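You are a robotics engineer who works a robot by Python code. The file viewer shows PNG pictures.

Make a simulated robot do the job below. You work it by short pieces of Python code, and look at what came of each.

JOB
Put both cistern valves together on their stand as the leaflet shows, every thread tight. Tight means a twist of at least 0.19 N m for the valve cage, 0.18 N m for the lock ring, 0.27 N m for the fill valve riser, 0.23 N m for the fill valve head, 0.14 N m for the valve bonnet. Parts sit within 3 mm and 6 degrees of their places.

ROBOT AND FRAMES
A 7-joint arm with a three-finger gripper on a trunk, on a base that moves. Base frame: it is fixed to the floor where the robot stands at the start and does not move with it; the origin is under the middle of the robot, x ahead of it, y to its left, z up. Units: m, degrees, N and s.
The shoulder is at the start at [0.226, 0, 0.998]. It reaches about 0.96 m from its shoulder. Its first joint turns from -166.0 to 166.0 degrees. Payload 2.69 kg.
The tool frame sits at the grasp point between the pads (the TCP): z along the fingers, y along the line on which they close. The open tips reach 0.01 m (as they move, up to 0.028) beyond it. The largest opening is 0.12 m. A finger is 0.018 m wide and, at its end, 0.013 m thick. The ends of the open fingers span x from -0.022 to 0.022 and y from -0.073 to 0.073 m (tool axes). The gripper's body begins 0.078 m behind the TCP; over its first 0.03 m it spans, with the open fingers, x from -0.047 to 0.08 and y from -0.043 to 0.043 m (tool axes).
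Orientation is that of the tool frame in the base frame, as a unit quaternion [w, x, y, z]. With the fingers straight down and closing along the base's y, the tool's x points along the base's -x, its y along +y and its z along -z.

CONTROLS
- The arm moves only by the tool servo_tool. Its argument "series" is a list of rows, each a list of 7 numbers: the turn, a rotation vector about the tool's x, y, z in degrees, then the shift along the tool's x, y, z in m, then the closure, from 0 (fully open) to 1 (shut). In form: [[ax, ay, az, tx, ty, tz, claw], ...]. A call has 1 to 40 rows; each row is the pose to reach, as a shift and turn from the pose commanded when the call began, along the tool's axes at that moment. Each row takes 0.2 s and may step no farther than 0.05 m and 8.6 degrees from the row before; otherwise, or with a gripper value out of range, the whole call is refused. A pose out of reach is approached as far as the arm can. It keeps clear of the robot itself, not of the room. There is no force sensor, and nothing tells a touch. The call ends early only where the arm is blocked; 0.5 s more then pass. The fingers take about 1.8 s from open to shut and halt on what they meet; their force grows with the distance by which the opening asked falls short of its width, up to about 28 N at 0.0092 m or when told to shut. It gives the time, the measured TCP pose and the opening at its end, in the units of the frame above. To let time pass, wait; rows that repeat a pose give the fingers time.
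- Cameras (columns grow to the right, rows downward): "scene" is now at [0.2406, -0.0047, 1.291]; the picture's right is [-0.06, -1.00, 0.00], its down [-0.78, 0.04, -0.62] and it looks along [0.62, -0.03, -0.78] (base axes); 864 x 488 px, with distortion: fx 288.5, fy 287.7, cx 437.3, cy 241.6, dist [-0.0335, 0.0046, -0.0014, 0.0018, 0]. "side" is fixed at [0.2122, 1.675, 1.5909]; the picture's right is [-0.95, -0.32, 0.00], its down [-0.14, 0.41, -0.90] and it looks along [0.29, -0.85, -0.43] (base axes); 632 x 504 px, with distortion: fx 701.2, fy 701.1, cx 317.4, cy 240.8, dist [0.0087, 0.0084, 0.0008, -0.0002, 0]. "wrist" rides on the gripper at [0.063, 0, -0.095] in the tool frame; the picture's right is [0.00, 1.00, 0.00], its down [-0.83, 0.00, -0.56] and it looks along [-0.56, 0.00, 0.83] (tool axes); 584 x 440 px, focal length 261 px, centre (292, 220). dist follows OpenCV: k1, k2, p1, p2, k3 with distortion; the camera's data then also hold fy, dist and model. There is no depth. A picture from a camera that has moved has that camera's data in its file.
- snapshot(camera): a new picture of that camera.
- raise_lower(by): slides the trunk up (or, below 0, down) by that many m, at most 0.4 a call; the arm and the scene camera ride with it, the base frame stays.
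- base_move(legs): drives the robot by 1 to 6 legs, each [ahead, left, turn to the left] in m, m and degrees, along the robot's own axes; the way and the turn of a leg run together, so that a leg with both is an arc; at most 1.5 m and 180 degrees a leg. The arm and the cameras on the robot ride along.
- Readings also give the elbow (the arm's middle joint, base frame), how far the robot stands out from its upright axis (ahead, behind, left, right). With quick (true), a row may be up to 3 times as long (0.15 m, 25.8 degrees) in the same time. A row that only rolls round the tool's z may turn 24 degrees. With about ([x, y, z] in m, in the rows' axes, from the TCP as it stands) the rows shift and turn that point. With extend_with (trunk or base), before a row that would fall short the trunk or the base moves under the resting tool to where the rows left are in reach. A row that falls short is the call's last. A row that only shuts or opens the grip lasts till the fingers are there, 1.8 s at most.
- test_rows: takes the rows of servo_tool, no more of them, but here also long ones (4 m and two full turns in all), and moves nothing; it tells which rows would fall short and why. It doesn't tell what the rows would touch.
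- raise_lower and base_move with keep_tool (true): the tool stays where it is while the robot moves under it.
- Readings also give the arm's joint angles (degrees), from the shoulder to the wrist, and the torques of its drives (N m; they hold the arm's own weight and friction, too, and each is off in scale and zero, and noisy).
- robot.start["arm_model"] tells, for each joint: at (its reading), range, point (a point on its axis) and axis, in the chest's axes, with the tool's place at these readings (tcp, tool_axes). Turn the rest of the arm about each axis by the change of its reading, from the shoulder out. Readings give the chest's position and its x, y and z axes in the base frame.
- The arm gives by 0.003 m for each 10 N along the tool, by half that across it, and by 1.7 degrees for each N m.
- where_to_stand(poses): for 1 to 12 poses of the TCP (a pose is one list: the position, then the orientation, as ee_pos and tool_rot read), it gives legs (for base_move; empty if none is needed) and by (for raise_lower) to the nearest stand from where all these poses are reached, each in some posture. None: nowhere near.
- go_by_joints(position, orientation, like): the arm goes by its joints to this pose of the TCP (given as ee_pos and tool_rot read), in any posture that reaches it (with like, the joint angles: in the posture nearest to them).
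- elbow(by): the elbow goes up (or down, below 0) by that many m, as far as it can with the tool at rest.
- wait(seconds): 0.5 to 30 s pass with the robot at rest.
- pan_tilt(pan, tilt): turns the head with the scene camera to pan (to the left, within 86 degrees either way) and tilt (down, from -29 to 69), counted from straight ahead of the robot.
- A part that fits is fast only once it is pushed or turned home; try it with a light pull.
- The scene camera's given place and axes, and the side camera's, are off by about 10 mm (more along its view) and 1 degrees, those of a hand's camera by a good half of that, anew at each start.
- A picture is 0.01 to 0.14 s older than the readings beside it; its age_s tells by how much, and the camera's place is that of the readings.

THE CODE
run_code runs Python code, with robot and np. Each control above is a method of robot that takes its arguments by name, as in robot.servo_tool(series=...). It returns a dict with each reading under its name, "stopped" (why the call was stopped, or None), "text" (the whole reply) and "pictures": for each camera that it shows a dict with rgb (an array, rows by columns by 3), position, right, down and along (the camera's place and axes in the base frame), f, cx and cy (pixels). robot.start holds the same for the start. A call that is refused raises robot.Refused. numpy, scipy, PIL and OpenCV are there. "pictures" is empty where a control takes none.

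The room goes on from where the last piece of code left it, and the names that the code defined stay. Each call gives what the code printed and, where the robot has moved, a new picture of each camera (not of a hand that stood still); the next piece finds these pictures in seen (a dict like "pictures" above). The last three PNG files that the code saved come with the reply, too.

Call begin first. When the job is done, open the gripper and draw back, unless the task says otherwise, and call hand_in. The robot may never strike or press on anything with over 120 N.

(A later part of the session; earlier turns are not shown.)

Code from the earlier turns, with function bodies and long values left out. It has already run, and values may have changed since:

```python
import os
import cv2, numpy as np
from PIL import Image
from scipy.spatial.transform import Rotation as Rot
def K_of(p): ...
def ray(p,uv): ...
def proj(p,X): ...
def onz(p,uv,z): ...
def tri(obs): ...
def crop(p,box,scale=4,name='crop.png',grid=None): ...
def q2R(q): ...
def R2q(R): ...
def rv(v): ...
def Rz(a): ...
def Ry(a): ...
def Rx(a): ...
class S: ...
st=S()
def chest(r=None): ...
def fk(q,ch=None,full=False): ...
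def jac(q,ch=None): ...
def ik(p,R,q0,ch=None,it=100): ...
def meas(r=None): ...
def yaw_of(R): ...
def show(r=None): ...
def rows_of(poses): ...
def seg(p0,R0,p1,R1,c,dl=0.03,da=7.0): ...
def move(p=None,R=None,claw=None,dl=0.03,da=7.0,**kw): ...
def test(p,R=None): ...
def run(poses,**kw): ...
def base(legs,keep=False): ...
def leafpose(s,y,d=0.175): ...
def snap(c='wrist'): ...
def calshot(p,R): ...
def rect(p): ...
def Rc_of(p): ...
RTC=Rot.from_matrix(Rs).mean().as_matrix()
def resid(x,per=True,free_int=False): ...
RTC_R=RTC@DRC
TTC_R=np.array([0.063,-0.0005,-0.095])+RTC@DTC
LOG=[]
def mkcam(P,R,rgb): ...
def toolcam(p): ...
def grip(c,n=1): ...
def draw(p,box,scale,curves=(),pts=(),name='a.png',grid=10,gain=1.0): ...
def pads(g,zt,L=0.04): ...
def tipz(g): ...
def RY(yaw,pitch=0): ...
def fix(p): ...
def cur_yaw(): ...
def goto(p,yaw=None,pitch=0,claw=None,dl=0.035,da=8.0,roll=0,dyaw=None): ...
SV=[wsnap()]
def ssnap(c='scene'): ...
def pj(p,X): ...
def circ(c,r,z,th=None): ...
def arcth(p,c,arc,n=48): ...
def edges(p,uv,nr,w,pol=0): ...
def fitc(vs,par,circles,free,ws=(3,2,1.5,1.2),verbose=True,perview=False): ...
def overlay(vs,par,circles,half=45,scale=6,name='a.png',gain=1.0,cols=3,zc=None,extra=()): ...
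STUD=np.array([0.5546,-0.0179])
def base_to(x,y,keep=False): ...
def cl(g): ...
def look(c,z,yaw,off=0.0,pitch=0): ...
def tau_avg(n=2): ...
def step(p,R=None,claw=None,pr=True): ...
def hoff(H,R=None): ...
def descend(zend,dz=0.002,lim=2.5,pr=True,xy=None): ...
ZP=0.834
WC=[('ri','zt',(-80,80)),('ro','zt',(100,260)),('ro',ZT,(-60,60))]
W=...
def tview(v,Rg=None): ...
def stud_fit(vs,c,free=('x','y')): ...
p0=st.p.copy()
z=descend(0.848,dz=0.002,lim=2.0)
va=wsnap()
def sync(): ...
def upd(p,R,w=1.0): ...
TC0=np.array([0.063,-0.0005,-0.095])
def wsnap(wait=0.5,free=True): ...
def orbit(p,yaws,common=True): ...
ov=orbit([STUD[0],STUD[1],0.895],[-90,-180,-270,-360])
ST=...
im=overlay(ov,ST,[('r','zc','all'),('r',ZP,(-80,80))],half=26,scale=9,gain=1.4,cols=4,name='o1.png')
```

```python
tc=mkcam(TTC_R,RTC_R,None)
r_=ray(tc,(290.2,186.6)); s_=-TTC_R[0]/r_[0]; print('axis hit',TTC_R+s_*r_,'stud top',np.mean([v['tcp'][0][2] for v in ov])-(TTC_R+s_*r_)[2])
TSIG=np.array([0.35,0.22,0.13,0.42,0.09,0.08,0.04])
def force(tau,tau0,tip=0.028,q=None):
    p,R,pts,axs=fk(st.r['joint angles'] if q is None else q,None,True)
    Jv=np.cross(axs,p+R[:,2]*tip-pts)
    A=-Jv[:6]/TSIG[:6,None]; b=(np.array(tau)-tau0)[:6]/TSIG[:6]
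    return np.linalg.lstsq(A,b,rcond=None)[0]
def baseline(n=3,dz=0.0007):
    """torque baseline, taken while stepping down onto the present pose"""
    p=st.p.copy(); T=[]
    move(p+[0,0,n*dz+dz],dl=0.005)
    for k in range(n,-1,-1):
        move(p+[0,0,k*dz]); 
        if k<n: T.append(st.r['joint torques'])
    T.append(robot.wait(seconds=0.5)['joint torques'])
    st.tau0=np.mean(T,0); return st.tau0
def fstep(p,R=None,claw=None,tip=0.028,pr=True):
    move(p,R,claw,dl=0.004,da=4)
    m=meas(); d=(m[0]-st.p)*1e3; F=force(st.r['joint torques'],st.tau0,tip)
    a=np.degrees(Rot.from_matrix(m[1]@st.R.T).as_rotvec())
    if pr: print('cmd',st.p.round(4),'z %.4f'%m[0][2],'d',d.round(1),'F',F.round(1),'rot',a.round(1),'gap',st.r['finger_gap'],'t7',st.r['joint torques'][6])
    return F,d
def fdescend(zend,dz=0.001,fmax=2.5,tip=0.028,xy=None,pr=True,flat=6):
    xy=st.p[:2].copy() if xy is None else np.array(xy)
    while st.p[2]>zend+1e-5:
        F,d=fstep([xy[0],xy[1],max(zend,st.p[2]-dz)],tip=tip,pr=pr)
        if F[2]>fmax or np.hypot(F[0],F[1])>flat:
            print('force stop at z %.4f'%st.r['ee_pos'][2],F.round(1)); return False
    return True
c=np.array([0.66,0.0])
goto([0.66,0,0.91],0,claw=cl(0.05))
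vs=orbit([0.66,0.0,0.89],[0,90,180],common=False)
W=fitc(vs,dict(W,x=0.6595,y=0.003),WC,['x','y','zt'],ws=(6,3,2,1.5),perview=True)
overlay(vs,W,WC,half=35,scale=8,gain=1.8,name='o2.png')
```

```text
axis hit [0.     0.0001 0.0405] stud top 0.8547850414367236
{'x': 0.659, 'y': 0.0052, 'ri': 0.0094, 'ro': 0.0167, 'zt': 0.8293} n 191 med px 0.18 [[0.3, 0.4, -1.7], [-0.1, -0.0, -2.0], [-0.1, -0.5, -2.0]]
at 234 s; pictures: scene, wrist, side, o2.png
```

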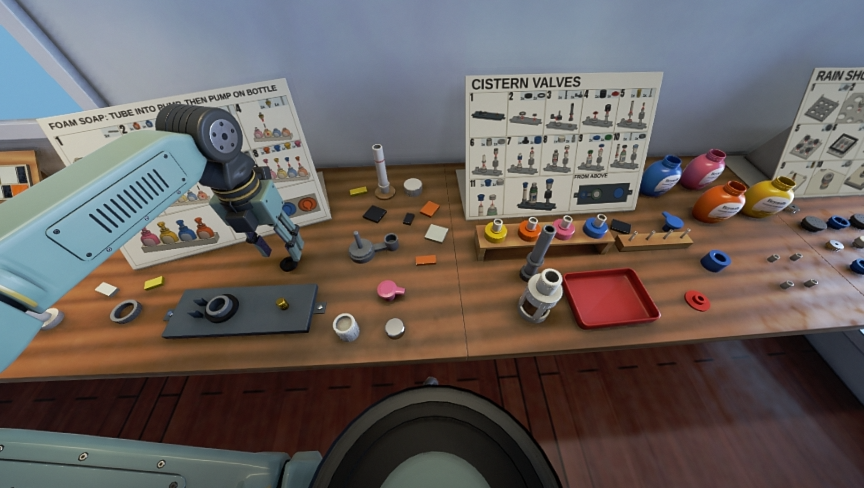

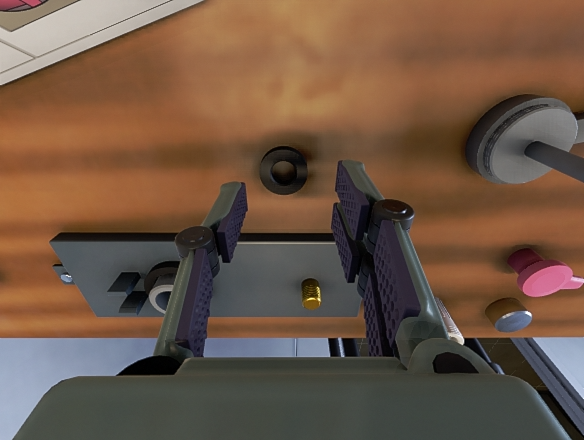

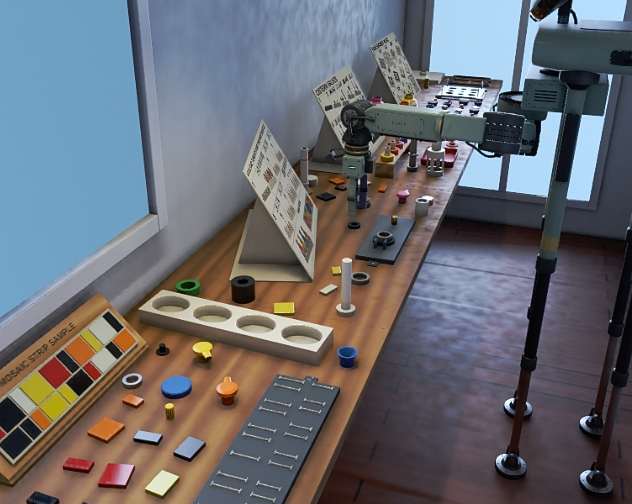

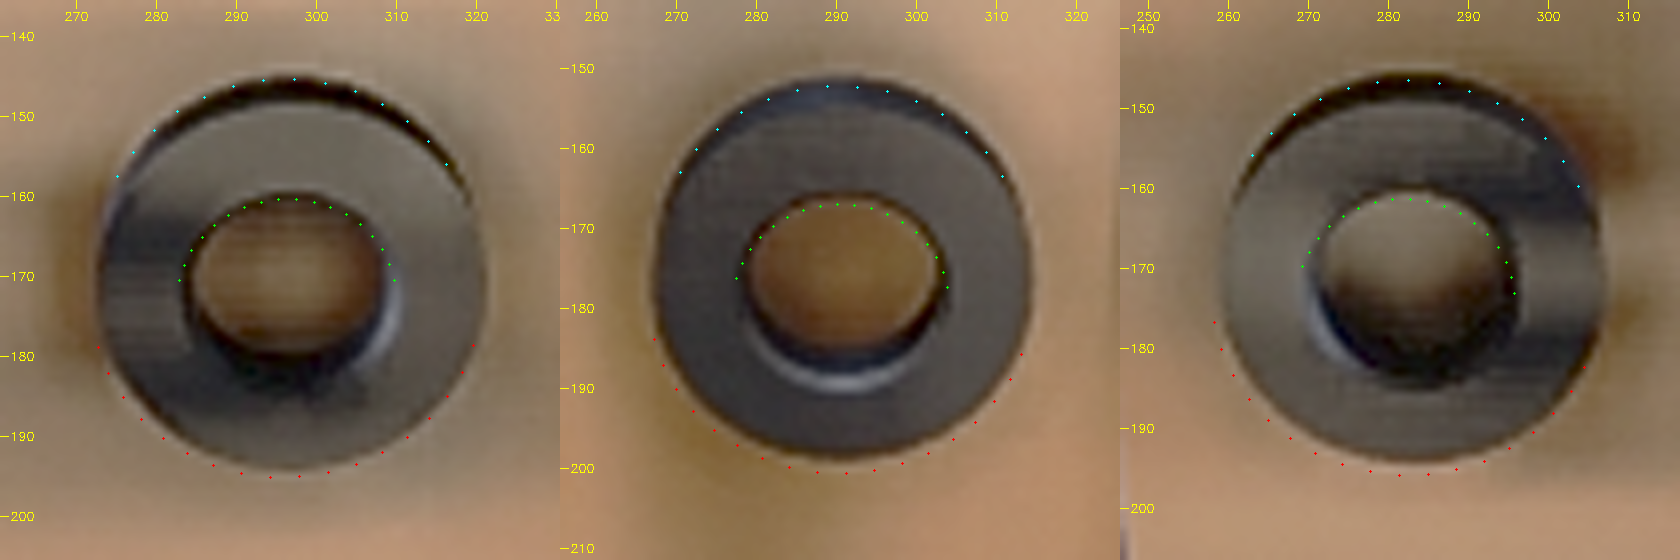

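```python
WC2=[('ri','zt',(-80,80)),('ro','zt',(100,260)),('ro','zb',(-60,60))]
W=fitc(vs,dict(W,zt=0.8273,zb=0.819),WC2,['x','y','zt','zb','ri','ro'],ws=(3,2,1.5),perview=True)
c=np.array([W['x'],W['y']])
goto([c[0],c[1],0.86],90,claw=cl(0.046),dl=0.01); v0=wsnap()
move([c[0],c[1],0.852]); baseline()
fdescend(0.842,dz=0.001,fmax=6)
v=wsnap(free=False); print(v['m1'][0],v['m2'][0],st.p,v['gap'])
W3=fitc([v],W,WC2,['x','y'],ws=(3,2,1.5)); W3=fitc([v0],W,WC2,['x','y'],ws=(3,2,1.5))
move([c[0],c[1],0.851])
draw(tview(v,np.eye(3)),(220,140,360,250),9,pads(0.046,0.0275),name='o1.png',gain=1.6)
```

```text
{'x': 0.6591, 'y': 0.0049, 'ri': 0.0089, 'ro': 0.0168, 'zt': 0.8273, 'zb': 0.8197} n 192 med px 0.10 [[0.1, 0.8, -0.0], [-0.3, 0.0, -0.0], [0.1, -0.3, 0.1]]
cmd [0.6591 0.0049 0.851 ] z 0.8529 d [1.2 2.2 1.9] F [0.3 0.  0.4] rot [0. 0. 0.] gap 0.0466 t7 0.09
cmd [0.6591 0.0049 0.85  ] z 0.8504 d [0.5 2.2 0.4] F [-0.2 -0.   0.4] rot [0. 0. 0.] gap 0.0466 t7 0.11
cmd [0.6591 0.0049 0.849 ] z 0.8494 d [3.3 1.2 0.4] F [-0.2 -0.   0.4] rot [0. 0. 0.] gap 0.0466 t7 0.07
cmd [0.6591 0.0049 0.848 ] z 0.8493 d [0.7 0.9 1.3] F [-0.2 -0.2  0.5] rot [0. 0. 0.] gap 0.0466 t7 0.08
cmd [0.6591 0.0049 0.847 ] z 0.8490 d [0.7 0.9 2. ] F [0.6 0.2 1.8] rot [0. 0. 0.] gap 0.0466 t7 0.14
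cmd [0.6591 0.0049 0.846 ] z 0.8489 d [0.8 0.9 2.9] F [-0.5 -0.2  4.8] rot [0. 0. 0.] gap 0.0466 t7 0.09
cmd [0.6591 0.0049 0.845 ] z 0.8489 d [0.7 0.9 3.9] F [0.6 2.3 4.4] rot [0.1 0.1 0. ] gap 0.0466 t7 0.0
cmd [0.6591 0.0049 0.844 ] z 0.8489 d [0.8 0.9 4.9] F [-0.9  0.4  7.6] rot [0.1 0.1 0. ] gap 0.0466 t7 0.15
force stop at z 0.8489 [-0.9  0.4  7.6]
[0.6592 0.0057 0.8487] [0.6599 0.0058 0.8489] [0.6591 0.0049 0.844 ] 0.0466
{'x': 0.6587, 'y': 0.0052, 'ri': 0.0089, 'ro': 0.0168, 'zt': 0.8273, 'zb': 0.8197} n 61 med px 0.22 
{'x': 0.6589, 'y': 0.0043, 'ri': 0.0089, 'ro': 0.0168, 'zt': 0.8273, 'zb': 0.8197} n 61 med px 0.09
at 244 s; pictures: scene, wrist, side, o1.png
```

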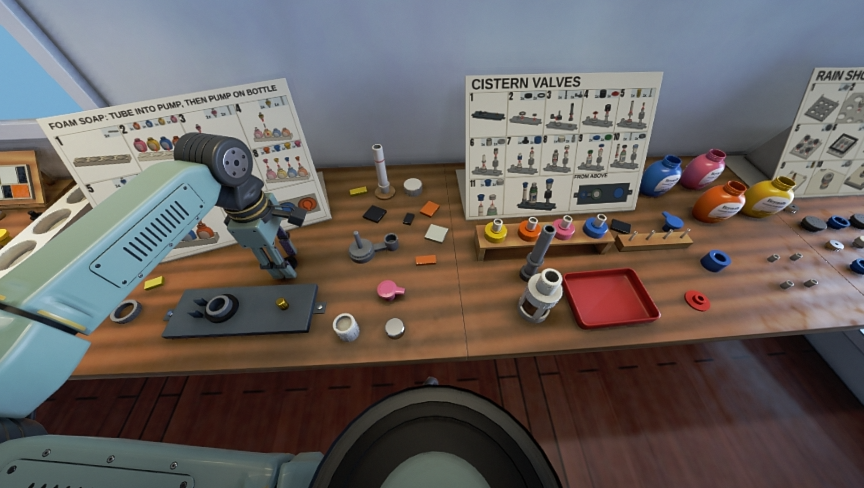

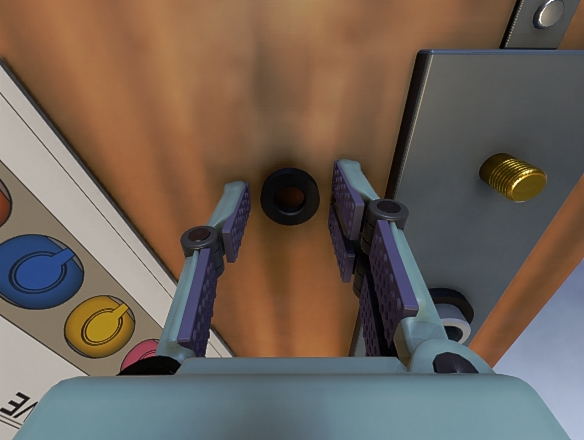

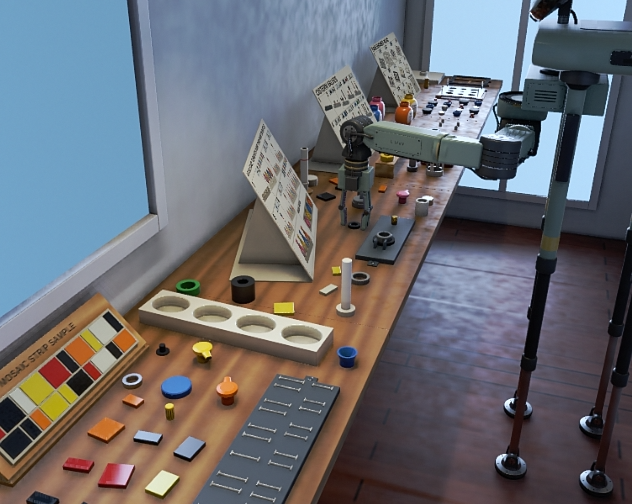

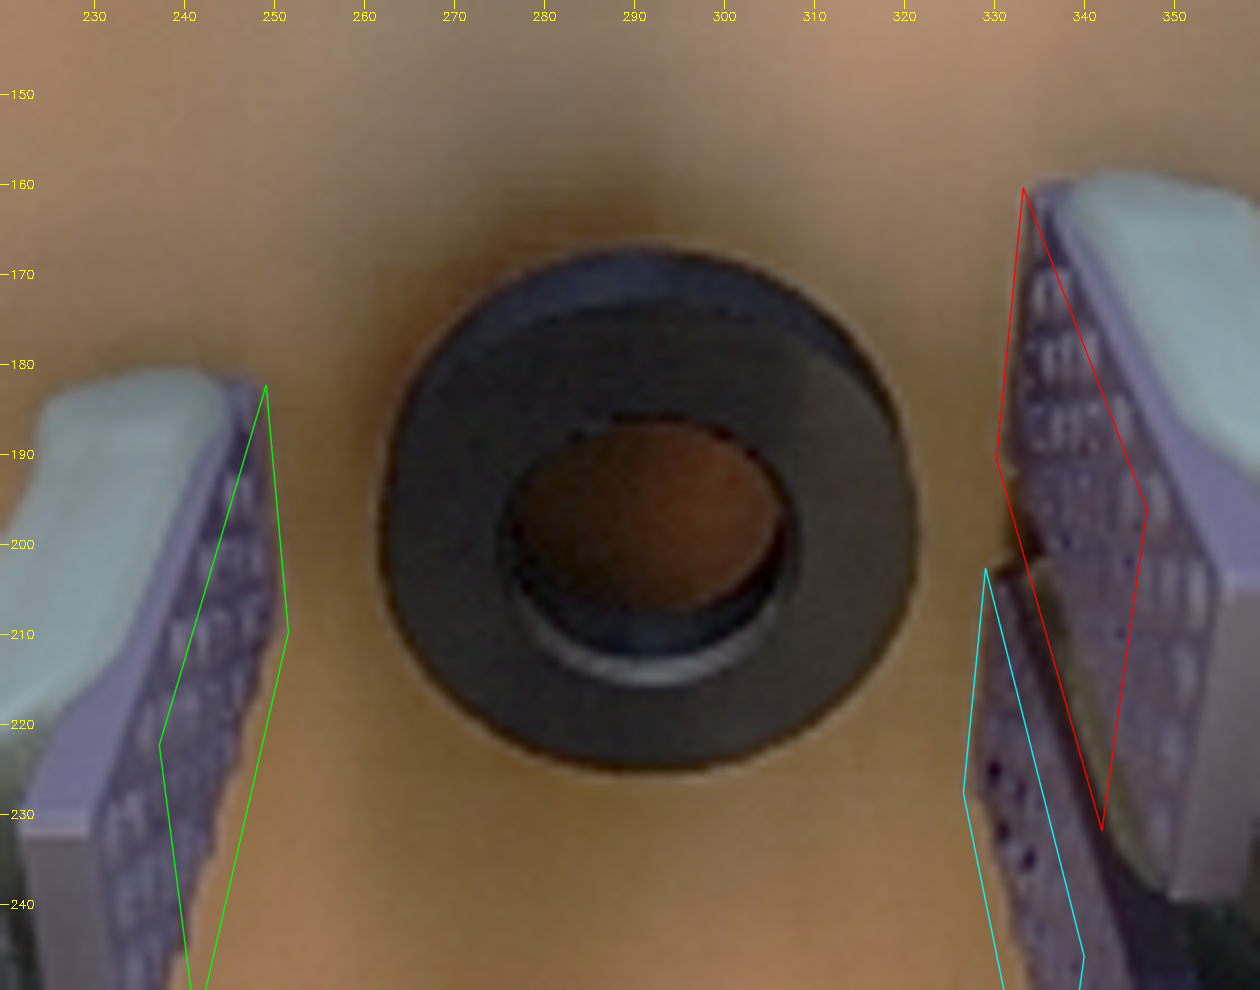

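```python
ZT=0.8197; ZP=0.833
def tipz(g): return 0.0013+float(np.interp(g,[0,0.012,0.024,0.036,0.048,0.06,0.072,0.096,0.12],[0.0262,0.0272,0.028,0.028,0.0275,0.0265,0.0248,0.0192,0.010]))
move([c[0]-0.0005,c[1]-0.0005,0.8495]); grip(1.0); vg=wsnap(); zg=vg['tcp'][0][2]; print('grasp z',zg,vg['gap'])
move([c[0],c[1],0.90],dl=0.01)
goto([STUD[0],STUD[1]+0.04,0.90],90); va=wsnap()
HC=[('ri','zt',(-70,70)),('ro','zt',(135,225)),('ro',lambda P:P['zt']-0.0076,(-50,50))]
H=fitc([tview(va)],dict(x=0,y=0,zt=W['zt']-zg,ri=W['ri'],ro=W['ro']),HC,['x','y'],ws=(4,2,1.5))
STc=[('r','zc',(100,260)),('r',ZP,(-50,50))]
ST=dict(x=0.5552,y=-0.0175,r=0.008,zc=0.8530,rt=0.0064,zt=0.8548)
t=np.array([ST['x'],ST['y']])-hoff(H)
move([t[0],t[1],0.8548+0.002+(zg-ZT)],dl=0.01); vb=wsnap()
print('held',vb['tcp'][0][:2]+hoff(H,vb['tcp'][1]))
SD_=[('rt','zt','all'),('r','zc',(60,300)),('r',ZP,(-80,80))]
a=overlay([va,vb],ST,SD_,half=35,scale=9,gain=1.5,name=None)
b=overlay([tview(va)],H,HC,half=35,scale=9,gain=1.8,name=None)
Image.fromarray(np.hstack([a,b])).save('o1.png')
```

```text
grasp z 0.8487864746195506 0.0328
{'x': -0.0, 'y': 0.0, 'zt': np.float64(-0.0214), 'ri': 0.0089, 'ro': 0.0168} n 46 med px 0.09 
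held [ 0.5549 -0.0173]
at 252 s; pictures: scene, wrist, side, o1.png
```

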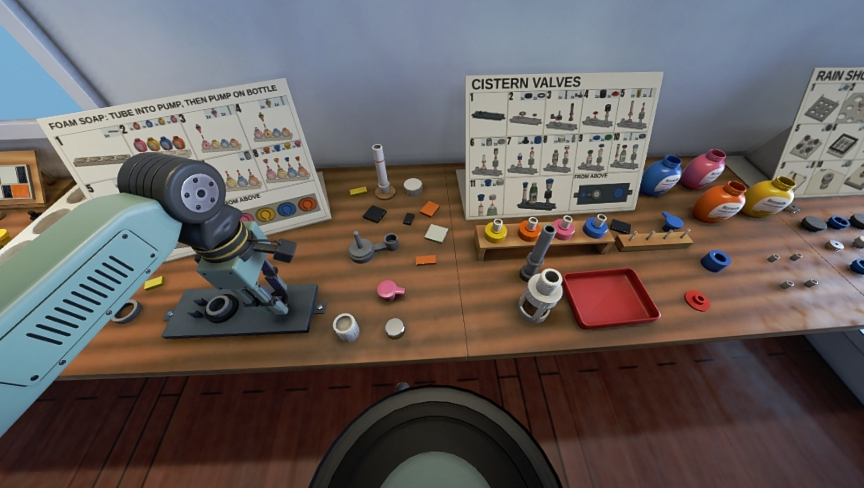

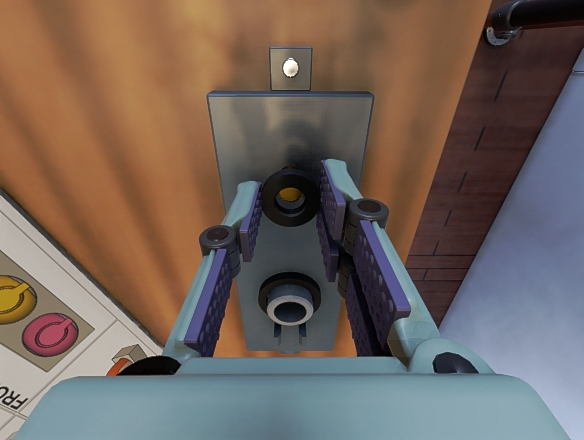

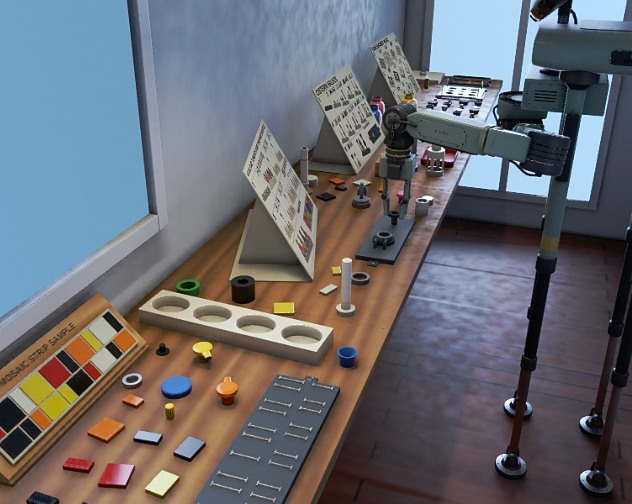

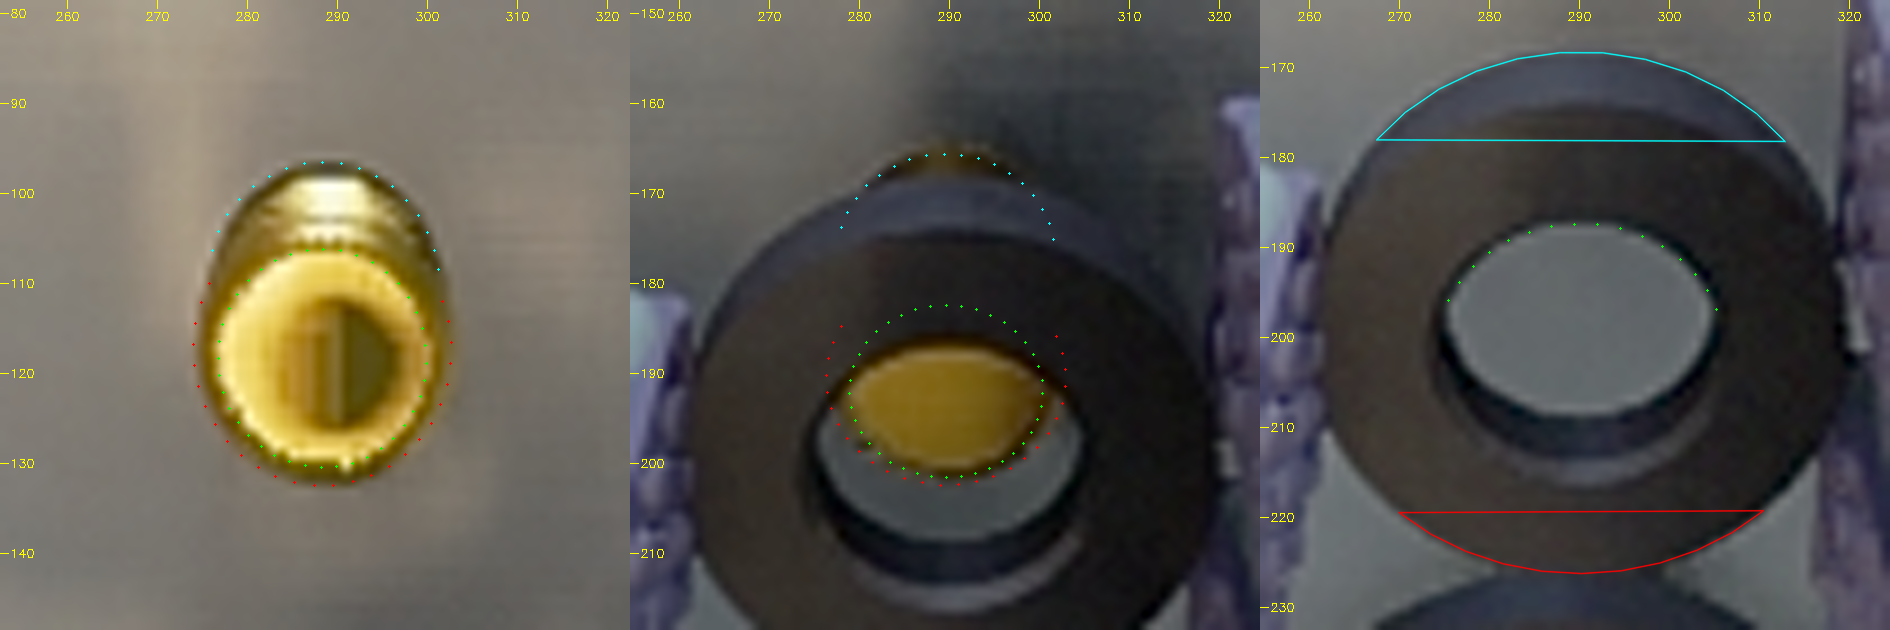

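```python
move(st.p+[0.0002,-0.0006,0]); baseline()
ok=fdescend(0.876,dz=0.001,fmax=2.5)
if ok: ok=fdescend(0.859,dz=0.002,fmax=3.5)
v=wsnap(free=False); draw(v,(240,140,340,240),8,name='o1.png',gain=1.6);
```

```text
cmd [ 0.5553 -0.018   0.8856] z 0.8857 d [ 0.7 -0.   0.1] F [-0.4 -0.   0.4] rot [0. 0. 0.] gap 0.0328 t7 0.09
cmd [ 0.5553 -0.018   0.8846] z 0.8854 d [0.9 1.  0.8] F [-0.3  0.   0.2] rot [0. 0. 0.] gap 0.0328 t7 0.08
cmd [ 0.5553 -0.018   0.8836] z 0.8834 d [ 0.5 -0.4 -0.2] F [-0.5  0.1 -0.1] rot [0. 0. 0.] gap 0.0328 t7 0.09
cmd [ 0.5553 -0.018   0.8826] z 0.8834 d [0.3 1.  0.8] F [-0.1  0.  -0.1] rot [0. 0. 0.] gap 0.0328 t7 0.06
cmd [ 0.5553 -0.018   0.8816] z 0.8834 d [0.3 1.  1.8] F [-0.7 -0.1  3. ] rot [0. 0. 0.] gap 0.0328 t7 0.07
force stop at z 0.8834 [-0.7 -0.1  3. ]
at 258 s; pictures: scene, wrist, side, o1.png
```

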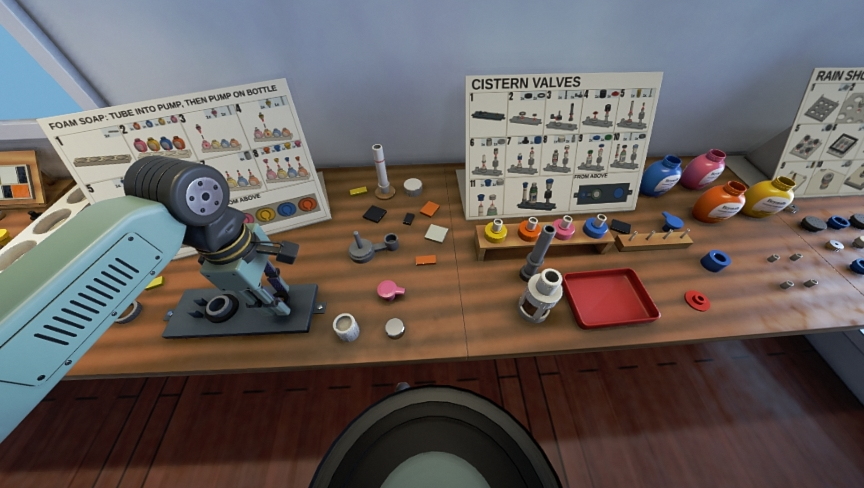

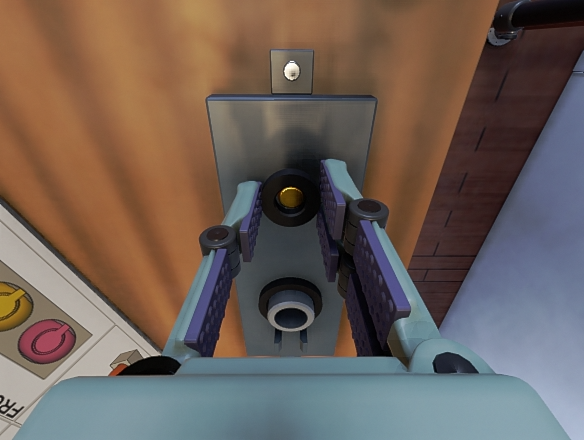

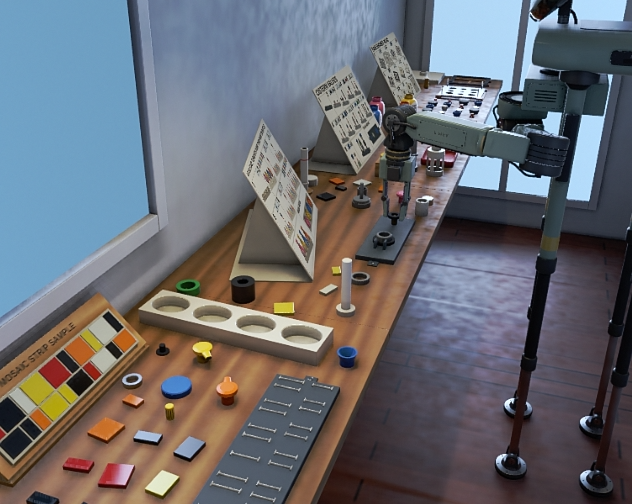

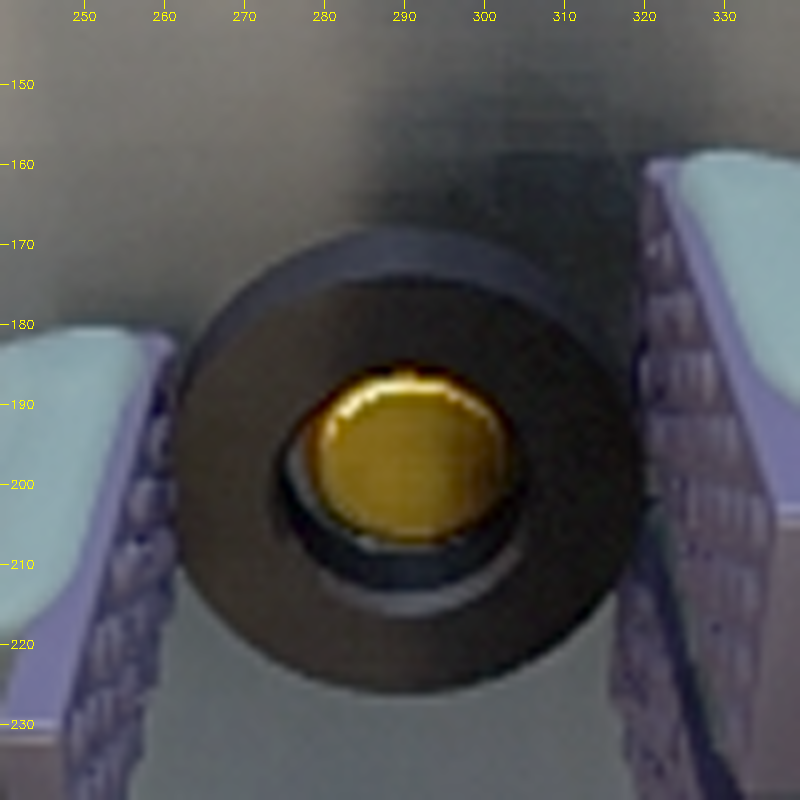

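```python
def wiggle(r=0.001,turns=2,n=8,dz=0.0):
    p=st.p.copy(); N=turns*n; ps=[]
    for k in range(1,N+1):
        rr=r*min(1,k/(N-n+1e-9)) if turns>1 else r
        a=2*np.pi*k/n; ps.append((p+[rr*np.cos(a),rr*np.sin(a),-dz*k/N],st.R,st.claw))
    ps.append((p+[0,0,-dz],st.R,st.claw)); run(ps)
    F=force(st.r['joint torques'],st.tau0); print('after wiggle: z %.4f'%st.r['ee_pos'][2],'d',((meas()[0]-st.p)*1e3).round(1),'F',F.round(1)); return F
F,d=fstep(st.p+[-0.0005,0.0008,0])
if F[2]>1.5: wiggle(0.0007,1)
ok=fdescend(0.876,dz=0.001,fmax=3)
if ok: ok=fdescend(0.859,dz=0.002,fmax=3.5)
v=wsnap(free=False); draw(v,(240,140,340,240),8,name='o1.png',gain=1.6);
```

```text
cmd [ 0.5548 -0.0172  0.8816] z 0.8819 d [-0.1  0.5  0.3] F [ 0.4 -0.5 -0.6] rot [0. 0. 0.] gap 0.0328 t7 0.12
cmd [ 0.5548 -0.0172  0.8806] z 0.8819 d [-0.2  0.6  1.3] F [-0.2 -0.5  2.9] rot [0. 0. 0.] gap 0.0328 t7 0.06
cmd [ 0.5548 -0.0172  0.8796] z 0.8819 d [-0.2  0.5  2.3] F [-0.3 -0.5  5.2] rot [0. 0. 0.] gap 0.0328 t7 0.09
force stop at z 0.8819 [-0.3 -0.5  5.2]
at 259 s; pictures: scene, wrist, side, o1.png
```

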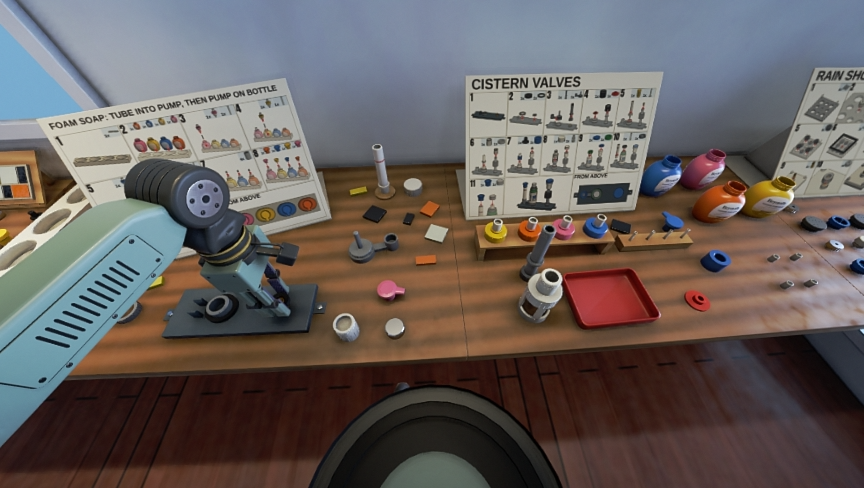

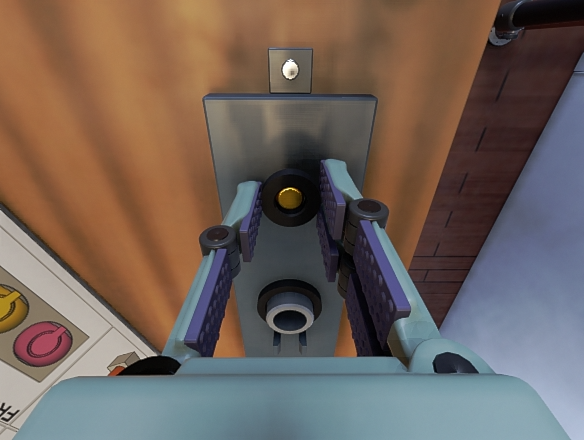

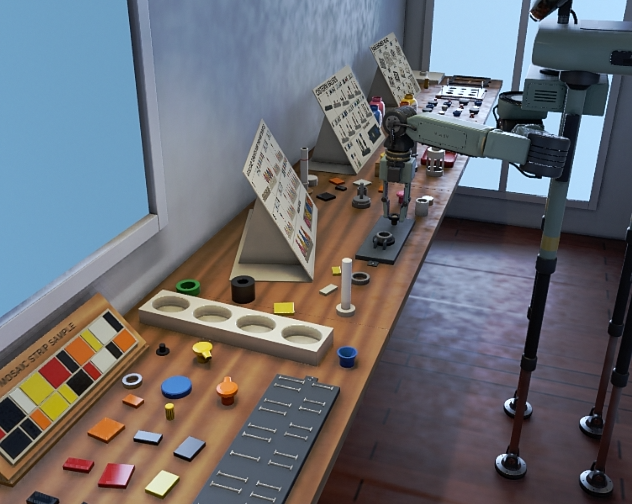

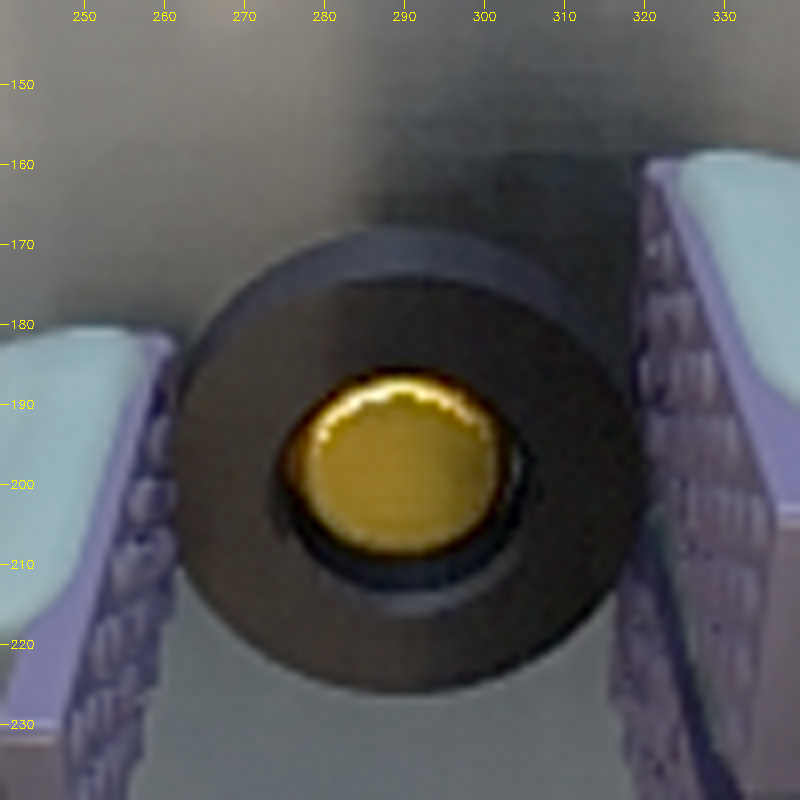

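```python
fstep(st.p+[0,0,0.0007])
F=wiggle(0.0008,2)
if F[2]<1.5:
    ok=fdescend(0.876,dz=0.001,fmax=3)
    if ok: ok=fdescend(0.859,dz=0.002,fmax=3.5)
v=wsnap(free=False); draw(v,(240,140,340,240),8,name='o1.png',gain=1.6);
```

```text
cmd [ 0.5548 -0.0172  0.8803] z 0.8792 d [ 0.4  0.5 -1.1] F [ 0.5  0.1 -0.7] rot [0. 0. 0.] gap 0.0328 t7 0.1
after wiggle: z 0.8791 d [ 0.9  0.3 -1.2] F [-0.  -0.1 -0.3]
cmd [ 0.5548 -0.0172  0.8793] z 0.8803 d [-0.1  0.7  1. ] F [ 1.  -2.2  0.9] rot [-0.2 -0.2 -0.1] gap 0.0328 t7 0.09
cmd [ 0.5548 -0.0172  0.8783] z 0.8796 d [ 0.2 -0.1  1.3] F [ 0.5 -1.4  0.5] rot [-0.1 -0.1 -0.1] gap 0.0328 t7 0.08
cmd [ 0.5548 -0.0172  0.8773] z 0.8791 d [ 0.3 -0.1  1.8] F [ 0.6 -2.6  1.4] rot [-0.1 -0.1 -0.2] gap 0.0328 t7 0.1
cmd [ 0.5548 -0.0172  0.8763] z 0.8757 d [-0.7  1.  -0.6] F [ 0.1 -1.1  1.1] rot [ 0.  -0.2  0.1] gap 0.0328 t7 0.13
cmd [ 0.5548 -0.0172  0.876 ] z 0.8756 d [-0.7  1.1 -0.4] F [ 0.2 -0.9  1.1] rot [-0.1 -0.2  0.1] gap 0.0328 t7 0.07
cmd [ 0.5548 -0.0172  0.874 ] z 0.8759 d [ 0.3 -0.1  1.9] F [-0.  -0.1  0.4] rot [-0.1 -0.2  0.1] gap 0.0328 t7 0.13
cmd [ 0.5548 -0.0172  0.872 ] z 0.8724 d [0.9 1.6 0.4] F [-0.3 -0.3  1.2] rot [-0.1 -0.2  0.1] gap 0.0328 t7 0.11
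cmd [ 0.5548 -0.0172  0.87  ] z 0.8704 d [-0.2 -0.3  0.4] F [-0.2  0.1  0.3] rot [-0.1 -0.1  0.1] gap 0.0328 t7 0.11
cmd [ 0.5548 -0.0172  0.868 ] z 0.8684 d [-0.9  0.4  0.4] F [-0.4  0.   0.8] rot [-0.1 -0.1  0.1] gap 0.0328 t7 0.09
cmd [ 0.5548 -0.0172  0.866 ] z 0.8661 d [-0.1 -0.1  0.1] F [-0.3  0.1 -0.2] rot [-0.1 -0.2  0.1] gap 0.0328 t7 0.09
cmd [ 0.5548 -0.0172  0.864 ] z 0.8635 d [ 0.4  0.8 -0.5] F [-0.3 -0.2  0.5] rot [-0.1 -0.2  0.1] gap 0.0328 t7 0.1
cmd [ 0.5548 -0.0172  0.862 ] z 0.8627 d [1.1 0.3 0.7] F [-0.1  0.2  0.4] rot [-0.1 -0.2  0.1] gap 0.0328 t7 0.11
cmd [ 0.5548 -0.0172  0.86  ] z 0.8627 d [1.1 0.3 2.7] F [-0.6 -0.2  5.3] rot [-0.1 -0.2  0.1] gap 0.0328 t7 0.12
force stop at z 0.8627 [-0.6 -0.2  5.3]
at 270 s; pictures: scene, wrist, side, o1.png
```

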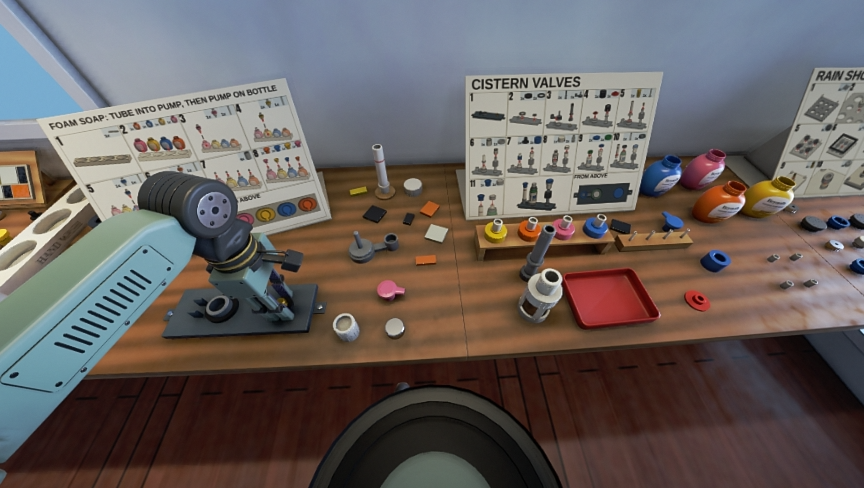

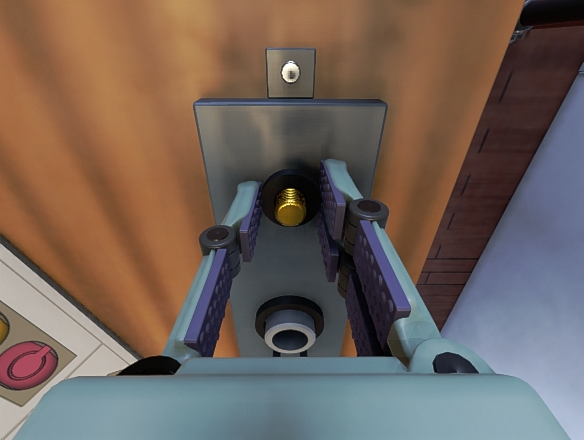

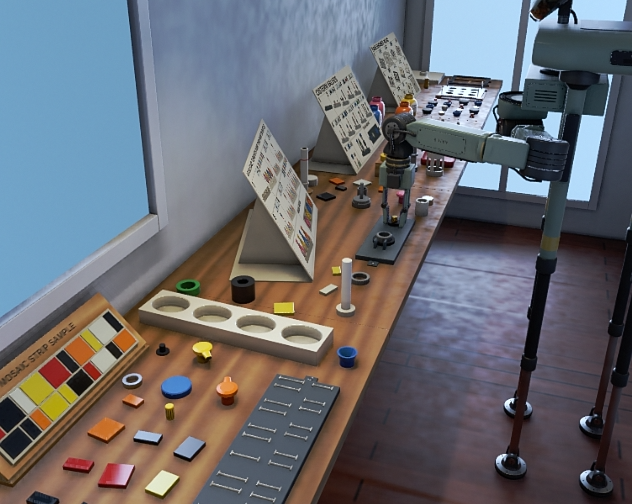

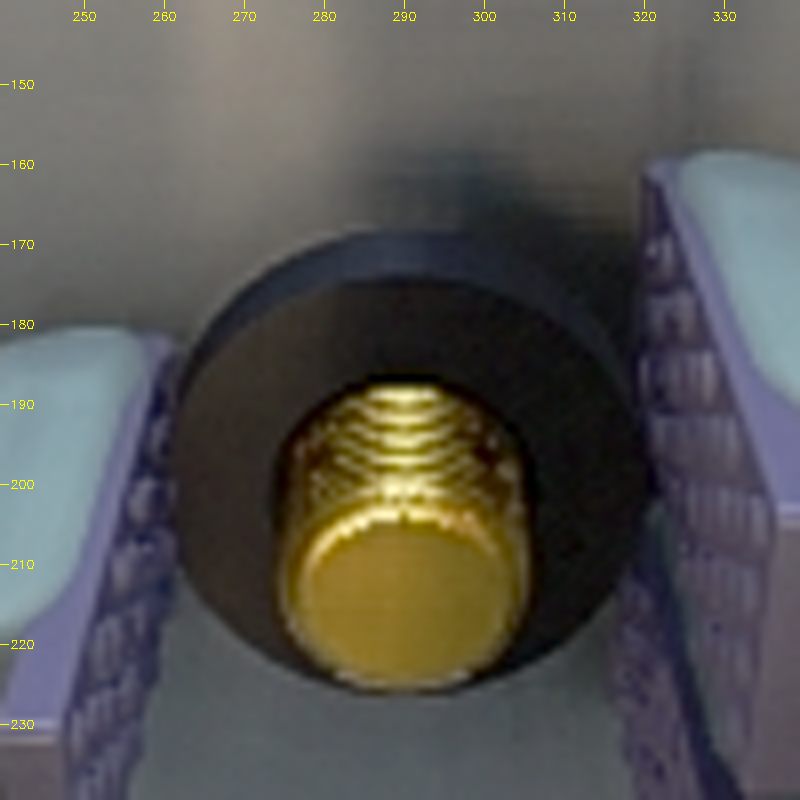

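```python
move([st.p[0],st.p[1],0.863]); grip(cl(0.05)); move([st.p[0],st.p[1],0.93],dl=0.015)
goto([0.60,-0.08,0.98],90,claw=cl(0.1))
cb=np.array([0.682,-0.137])
vs=[]
for yaw,p in [(90,[0.682,-0.137,0.94]),(180,[0.682,-0.15,0.94]),(270,[0.685,-0.15,0.94])]:
    if yaw==180: goto([0.66,-0.137,0.99],dyaw=45)
    goto(p,dyaw=(yaw-cur_yaw()+180)%360-180); vs.append(wsnap()); show()
Image.fromarray(np.hstack([crop(v,(190,50,400,260),3,None,20) for v in vs])).save('o1.png')
```

```text
t 275.4 pos [ 0.6816 -0.1386  0.9425] yaw 90.0 z [ 0.001 -0.001 -1.   ] gap 0.1002 q [-79.9, 108.7, 79.6, 113.7, 68.8, 91.6, 54.0] stop None
t 279.1 pos [ 0.6823 -0.1498  0.9396] yaw 180.0 z [-0.004 -0.    -1.   ] gap 0.1002 q [-78.8, 109.2, 79.6, 113.9, 68.2, 91.5, -37.3] stop None
t 282.5 pos [ 0.6849 -0.148   0.9378] yaw -89.8 z [ 0.    -0.003 -1.   ] gap 0.1002 q [-79.0, 110.6, 80.8, 113.7, 67.4, 89.7, -126.5] stop None
at 283 s; pictures: scene, wrist, side, o1.png
```

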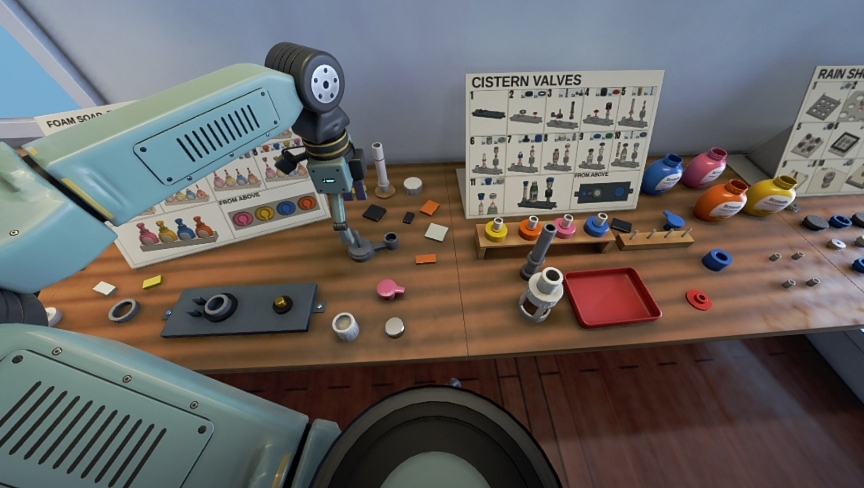

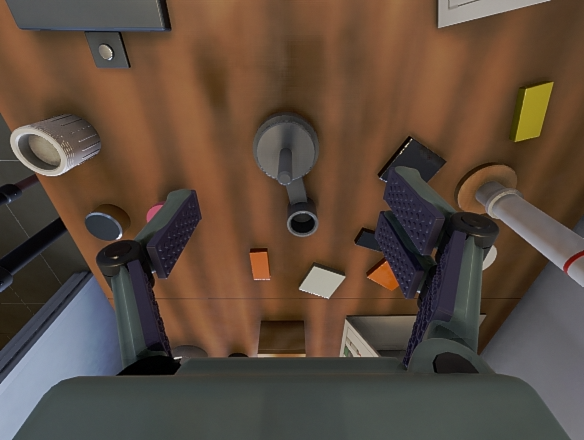

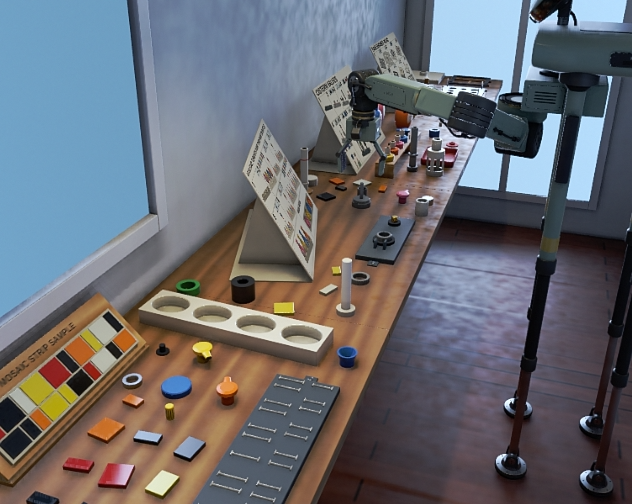

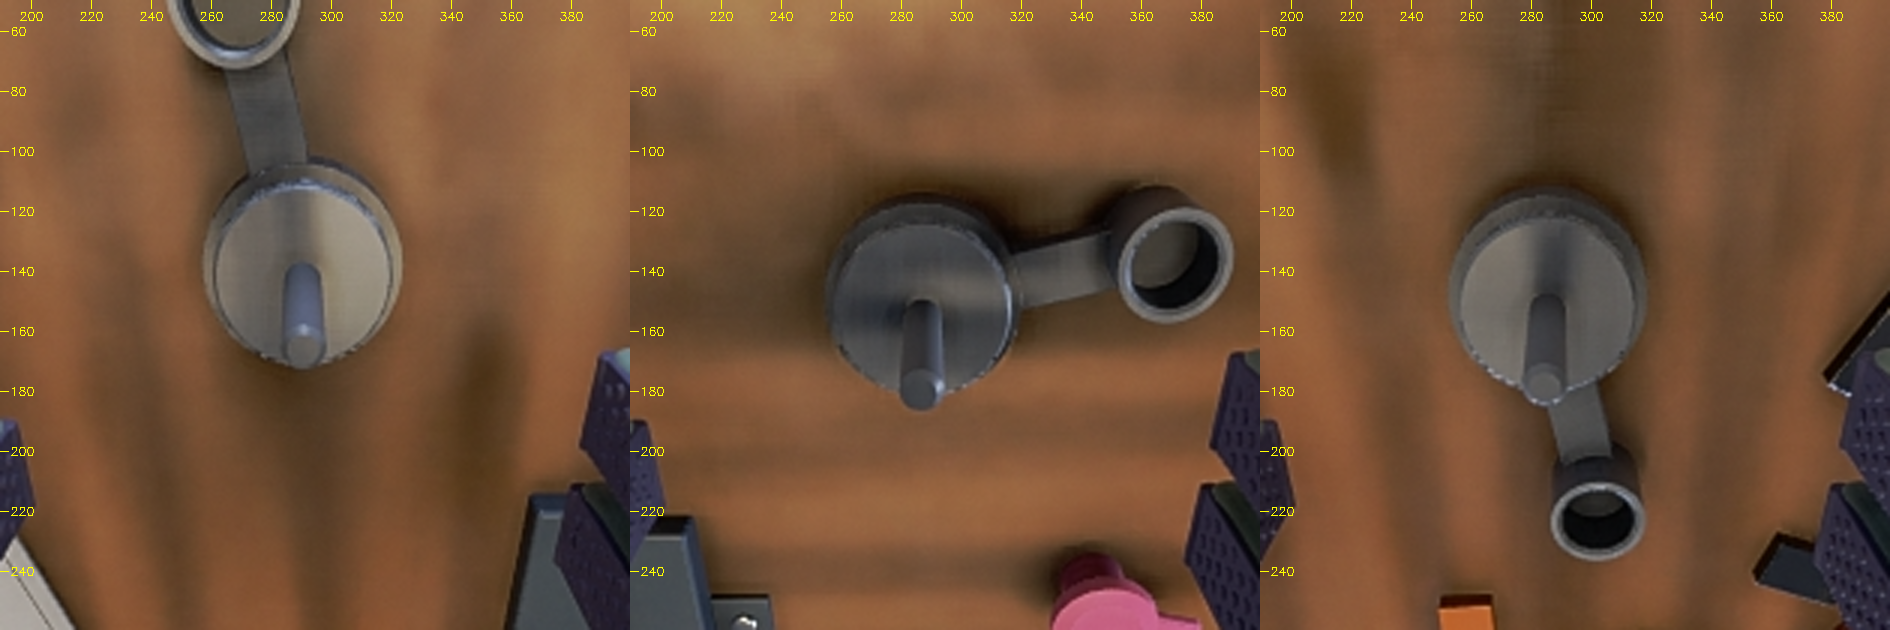

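```python
VBv=vs
print('pin top',tri([(vs[0],(290.7,165.3)),(vs[1],(286.3,179.8)),(vs[2],(284,178.3))]))
print('sock top',tri([(vs[1],(371,137.5)),(vs[2],(302.3,223))]))
VC=[('rt','zt',[(90,160),(200,270)]),('rb',ZT,[(20,60),(-60,-20)])]
VB=fitc(vs,dict(x=0.681,y=-0.1375,rt=0.024,zt=0.844,rb=0.0275),VC,['x','y','rt','zt','rb'],ws=(4,2,1.5),perview=True)
SK=fitc(vs[1:],dict(x=0.696,y=-0.202,ri=0.011,ro=0.0147,zt=0.848),[('ri','zt','all'),('ro','zt',(90,270))],['x','y','ri','ro','zt'],ws=(4,2,1.5))
overlay(vs,VB,[('rt','zt','all'),('rb',ZT,(-80,80)),('rb',0.833,(-110,110))],half=45,scale=7,gain=1.5,name='o1.png')
overlay(vs,SK,[('ri','zt','all'),('ro','zt','all'),('ro',ZT,(-80,80))],half=35,scale=8,gain=1.5,name='o2.png')
u=pj(ov[2],np.array([[0.68,-0.14,0.84]])); print(u)
a=crop(SV[4],(360,270,460,370),7,None,10); b=crop(LOG[[i for i,v in enumerate(LOG) if abs(v['t']-234)<0.6][0]],(450,85,584,195),6,None,10)
Image.fromarray(np.hstack([a[:660],b[:660]])).save('o3.png')
```

```text
pin top (array([ 0.6816, -0.148 ,  0.8888]), [array([ 0.1, -0.3]), array([0.3, 1. ]), array([ 0.9, -0.6])])
sock top (array([ 0.6971, -0.2127,  0.8454]), [array([0.5, 0.6]), array([ 0.4, -0.5])])
{'x': 0.6832, 'y': -0.1415, 'rt': 0.018, 'zt': 0.8673, 'rb': 0.0258} n 65 med px 0.22 [[-0.2, 0.1, -0.0], [0.0, -0.1, -0.1], [0.1, -0.0, 0.1]]
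{'x': 0.6957, 'y': -0.2044, 'ri': 0.0113, 'ro': 0.0141, 'zt': 0.8399} n 110 med px 0.26 
[[ -17.4203 -100.1157]]
at 283 s; pictures: o1.png, o2.png, o3.png
```

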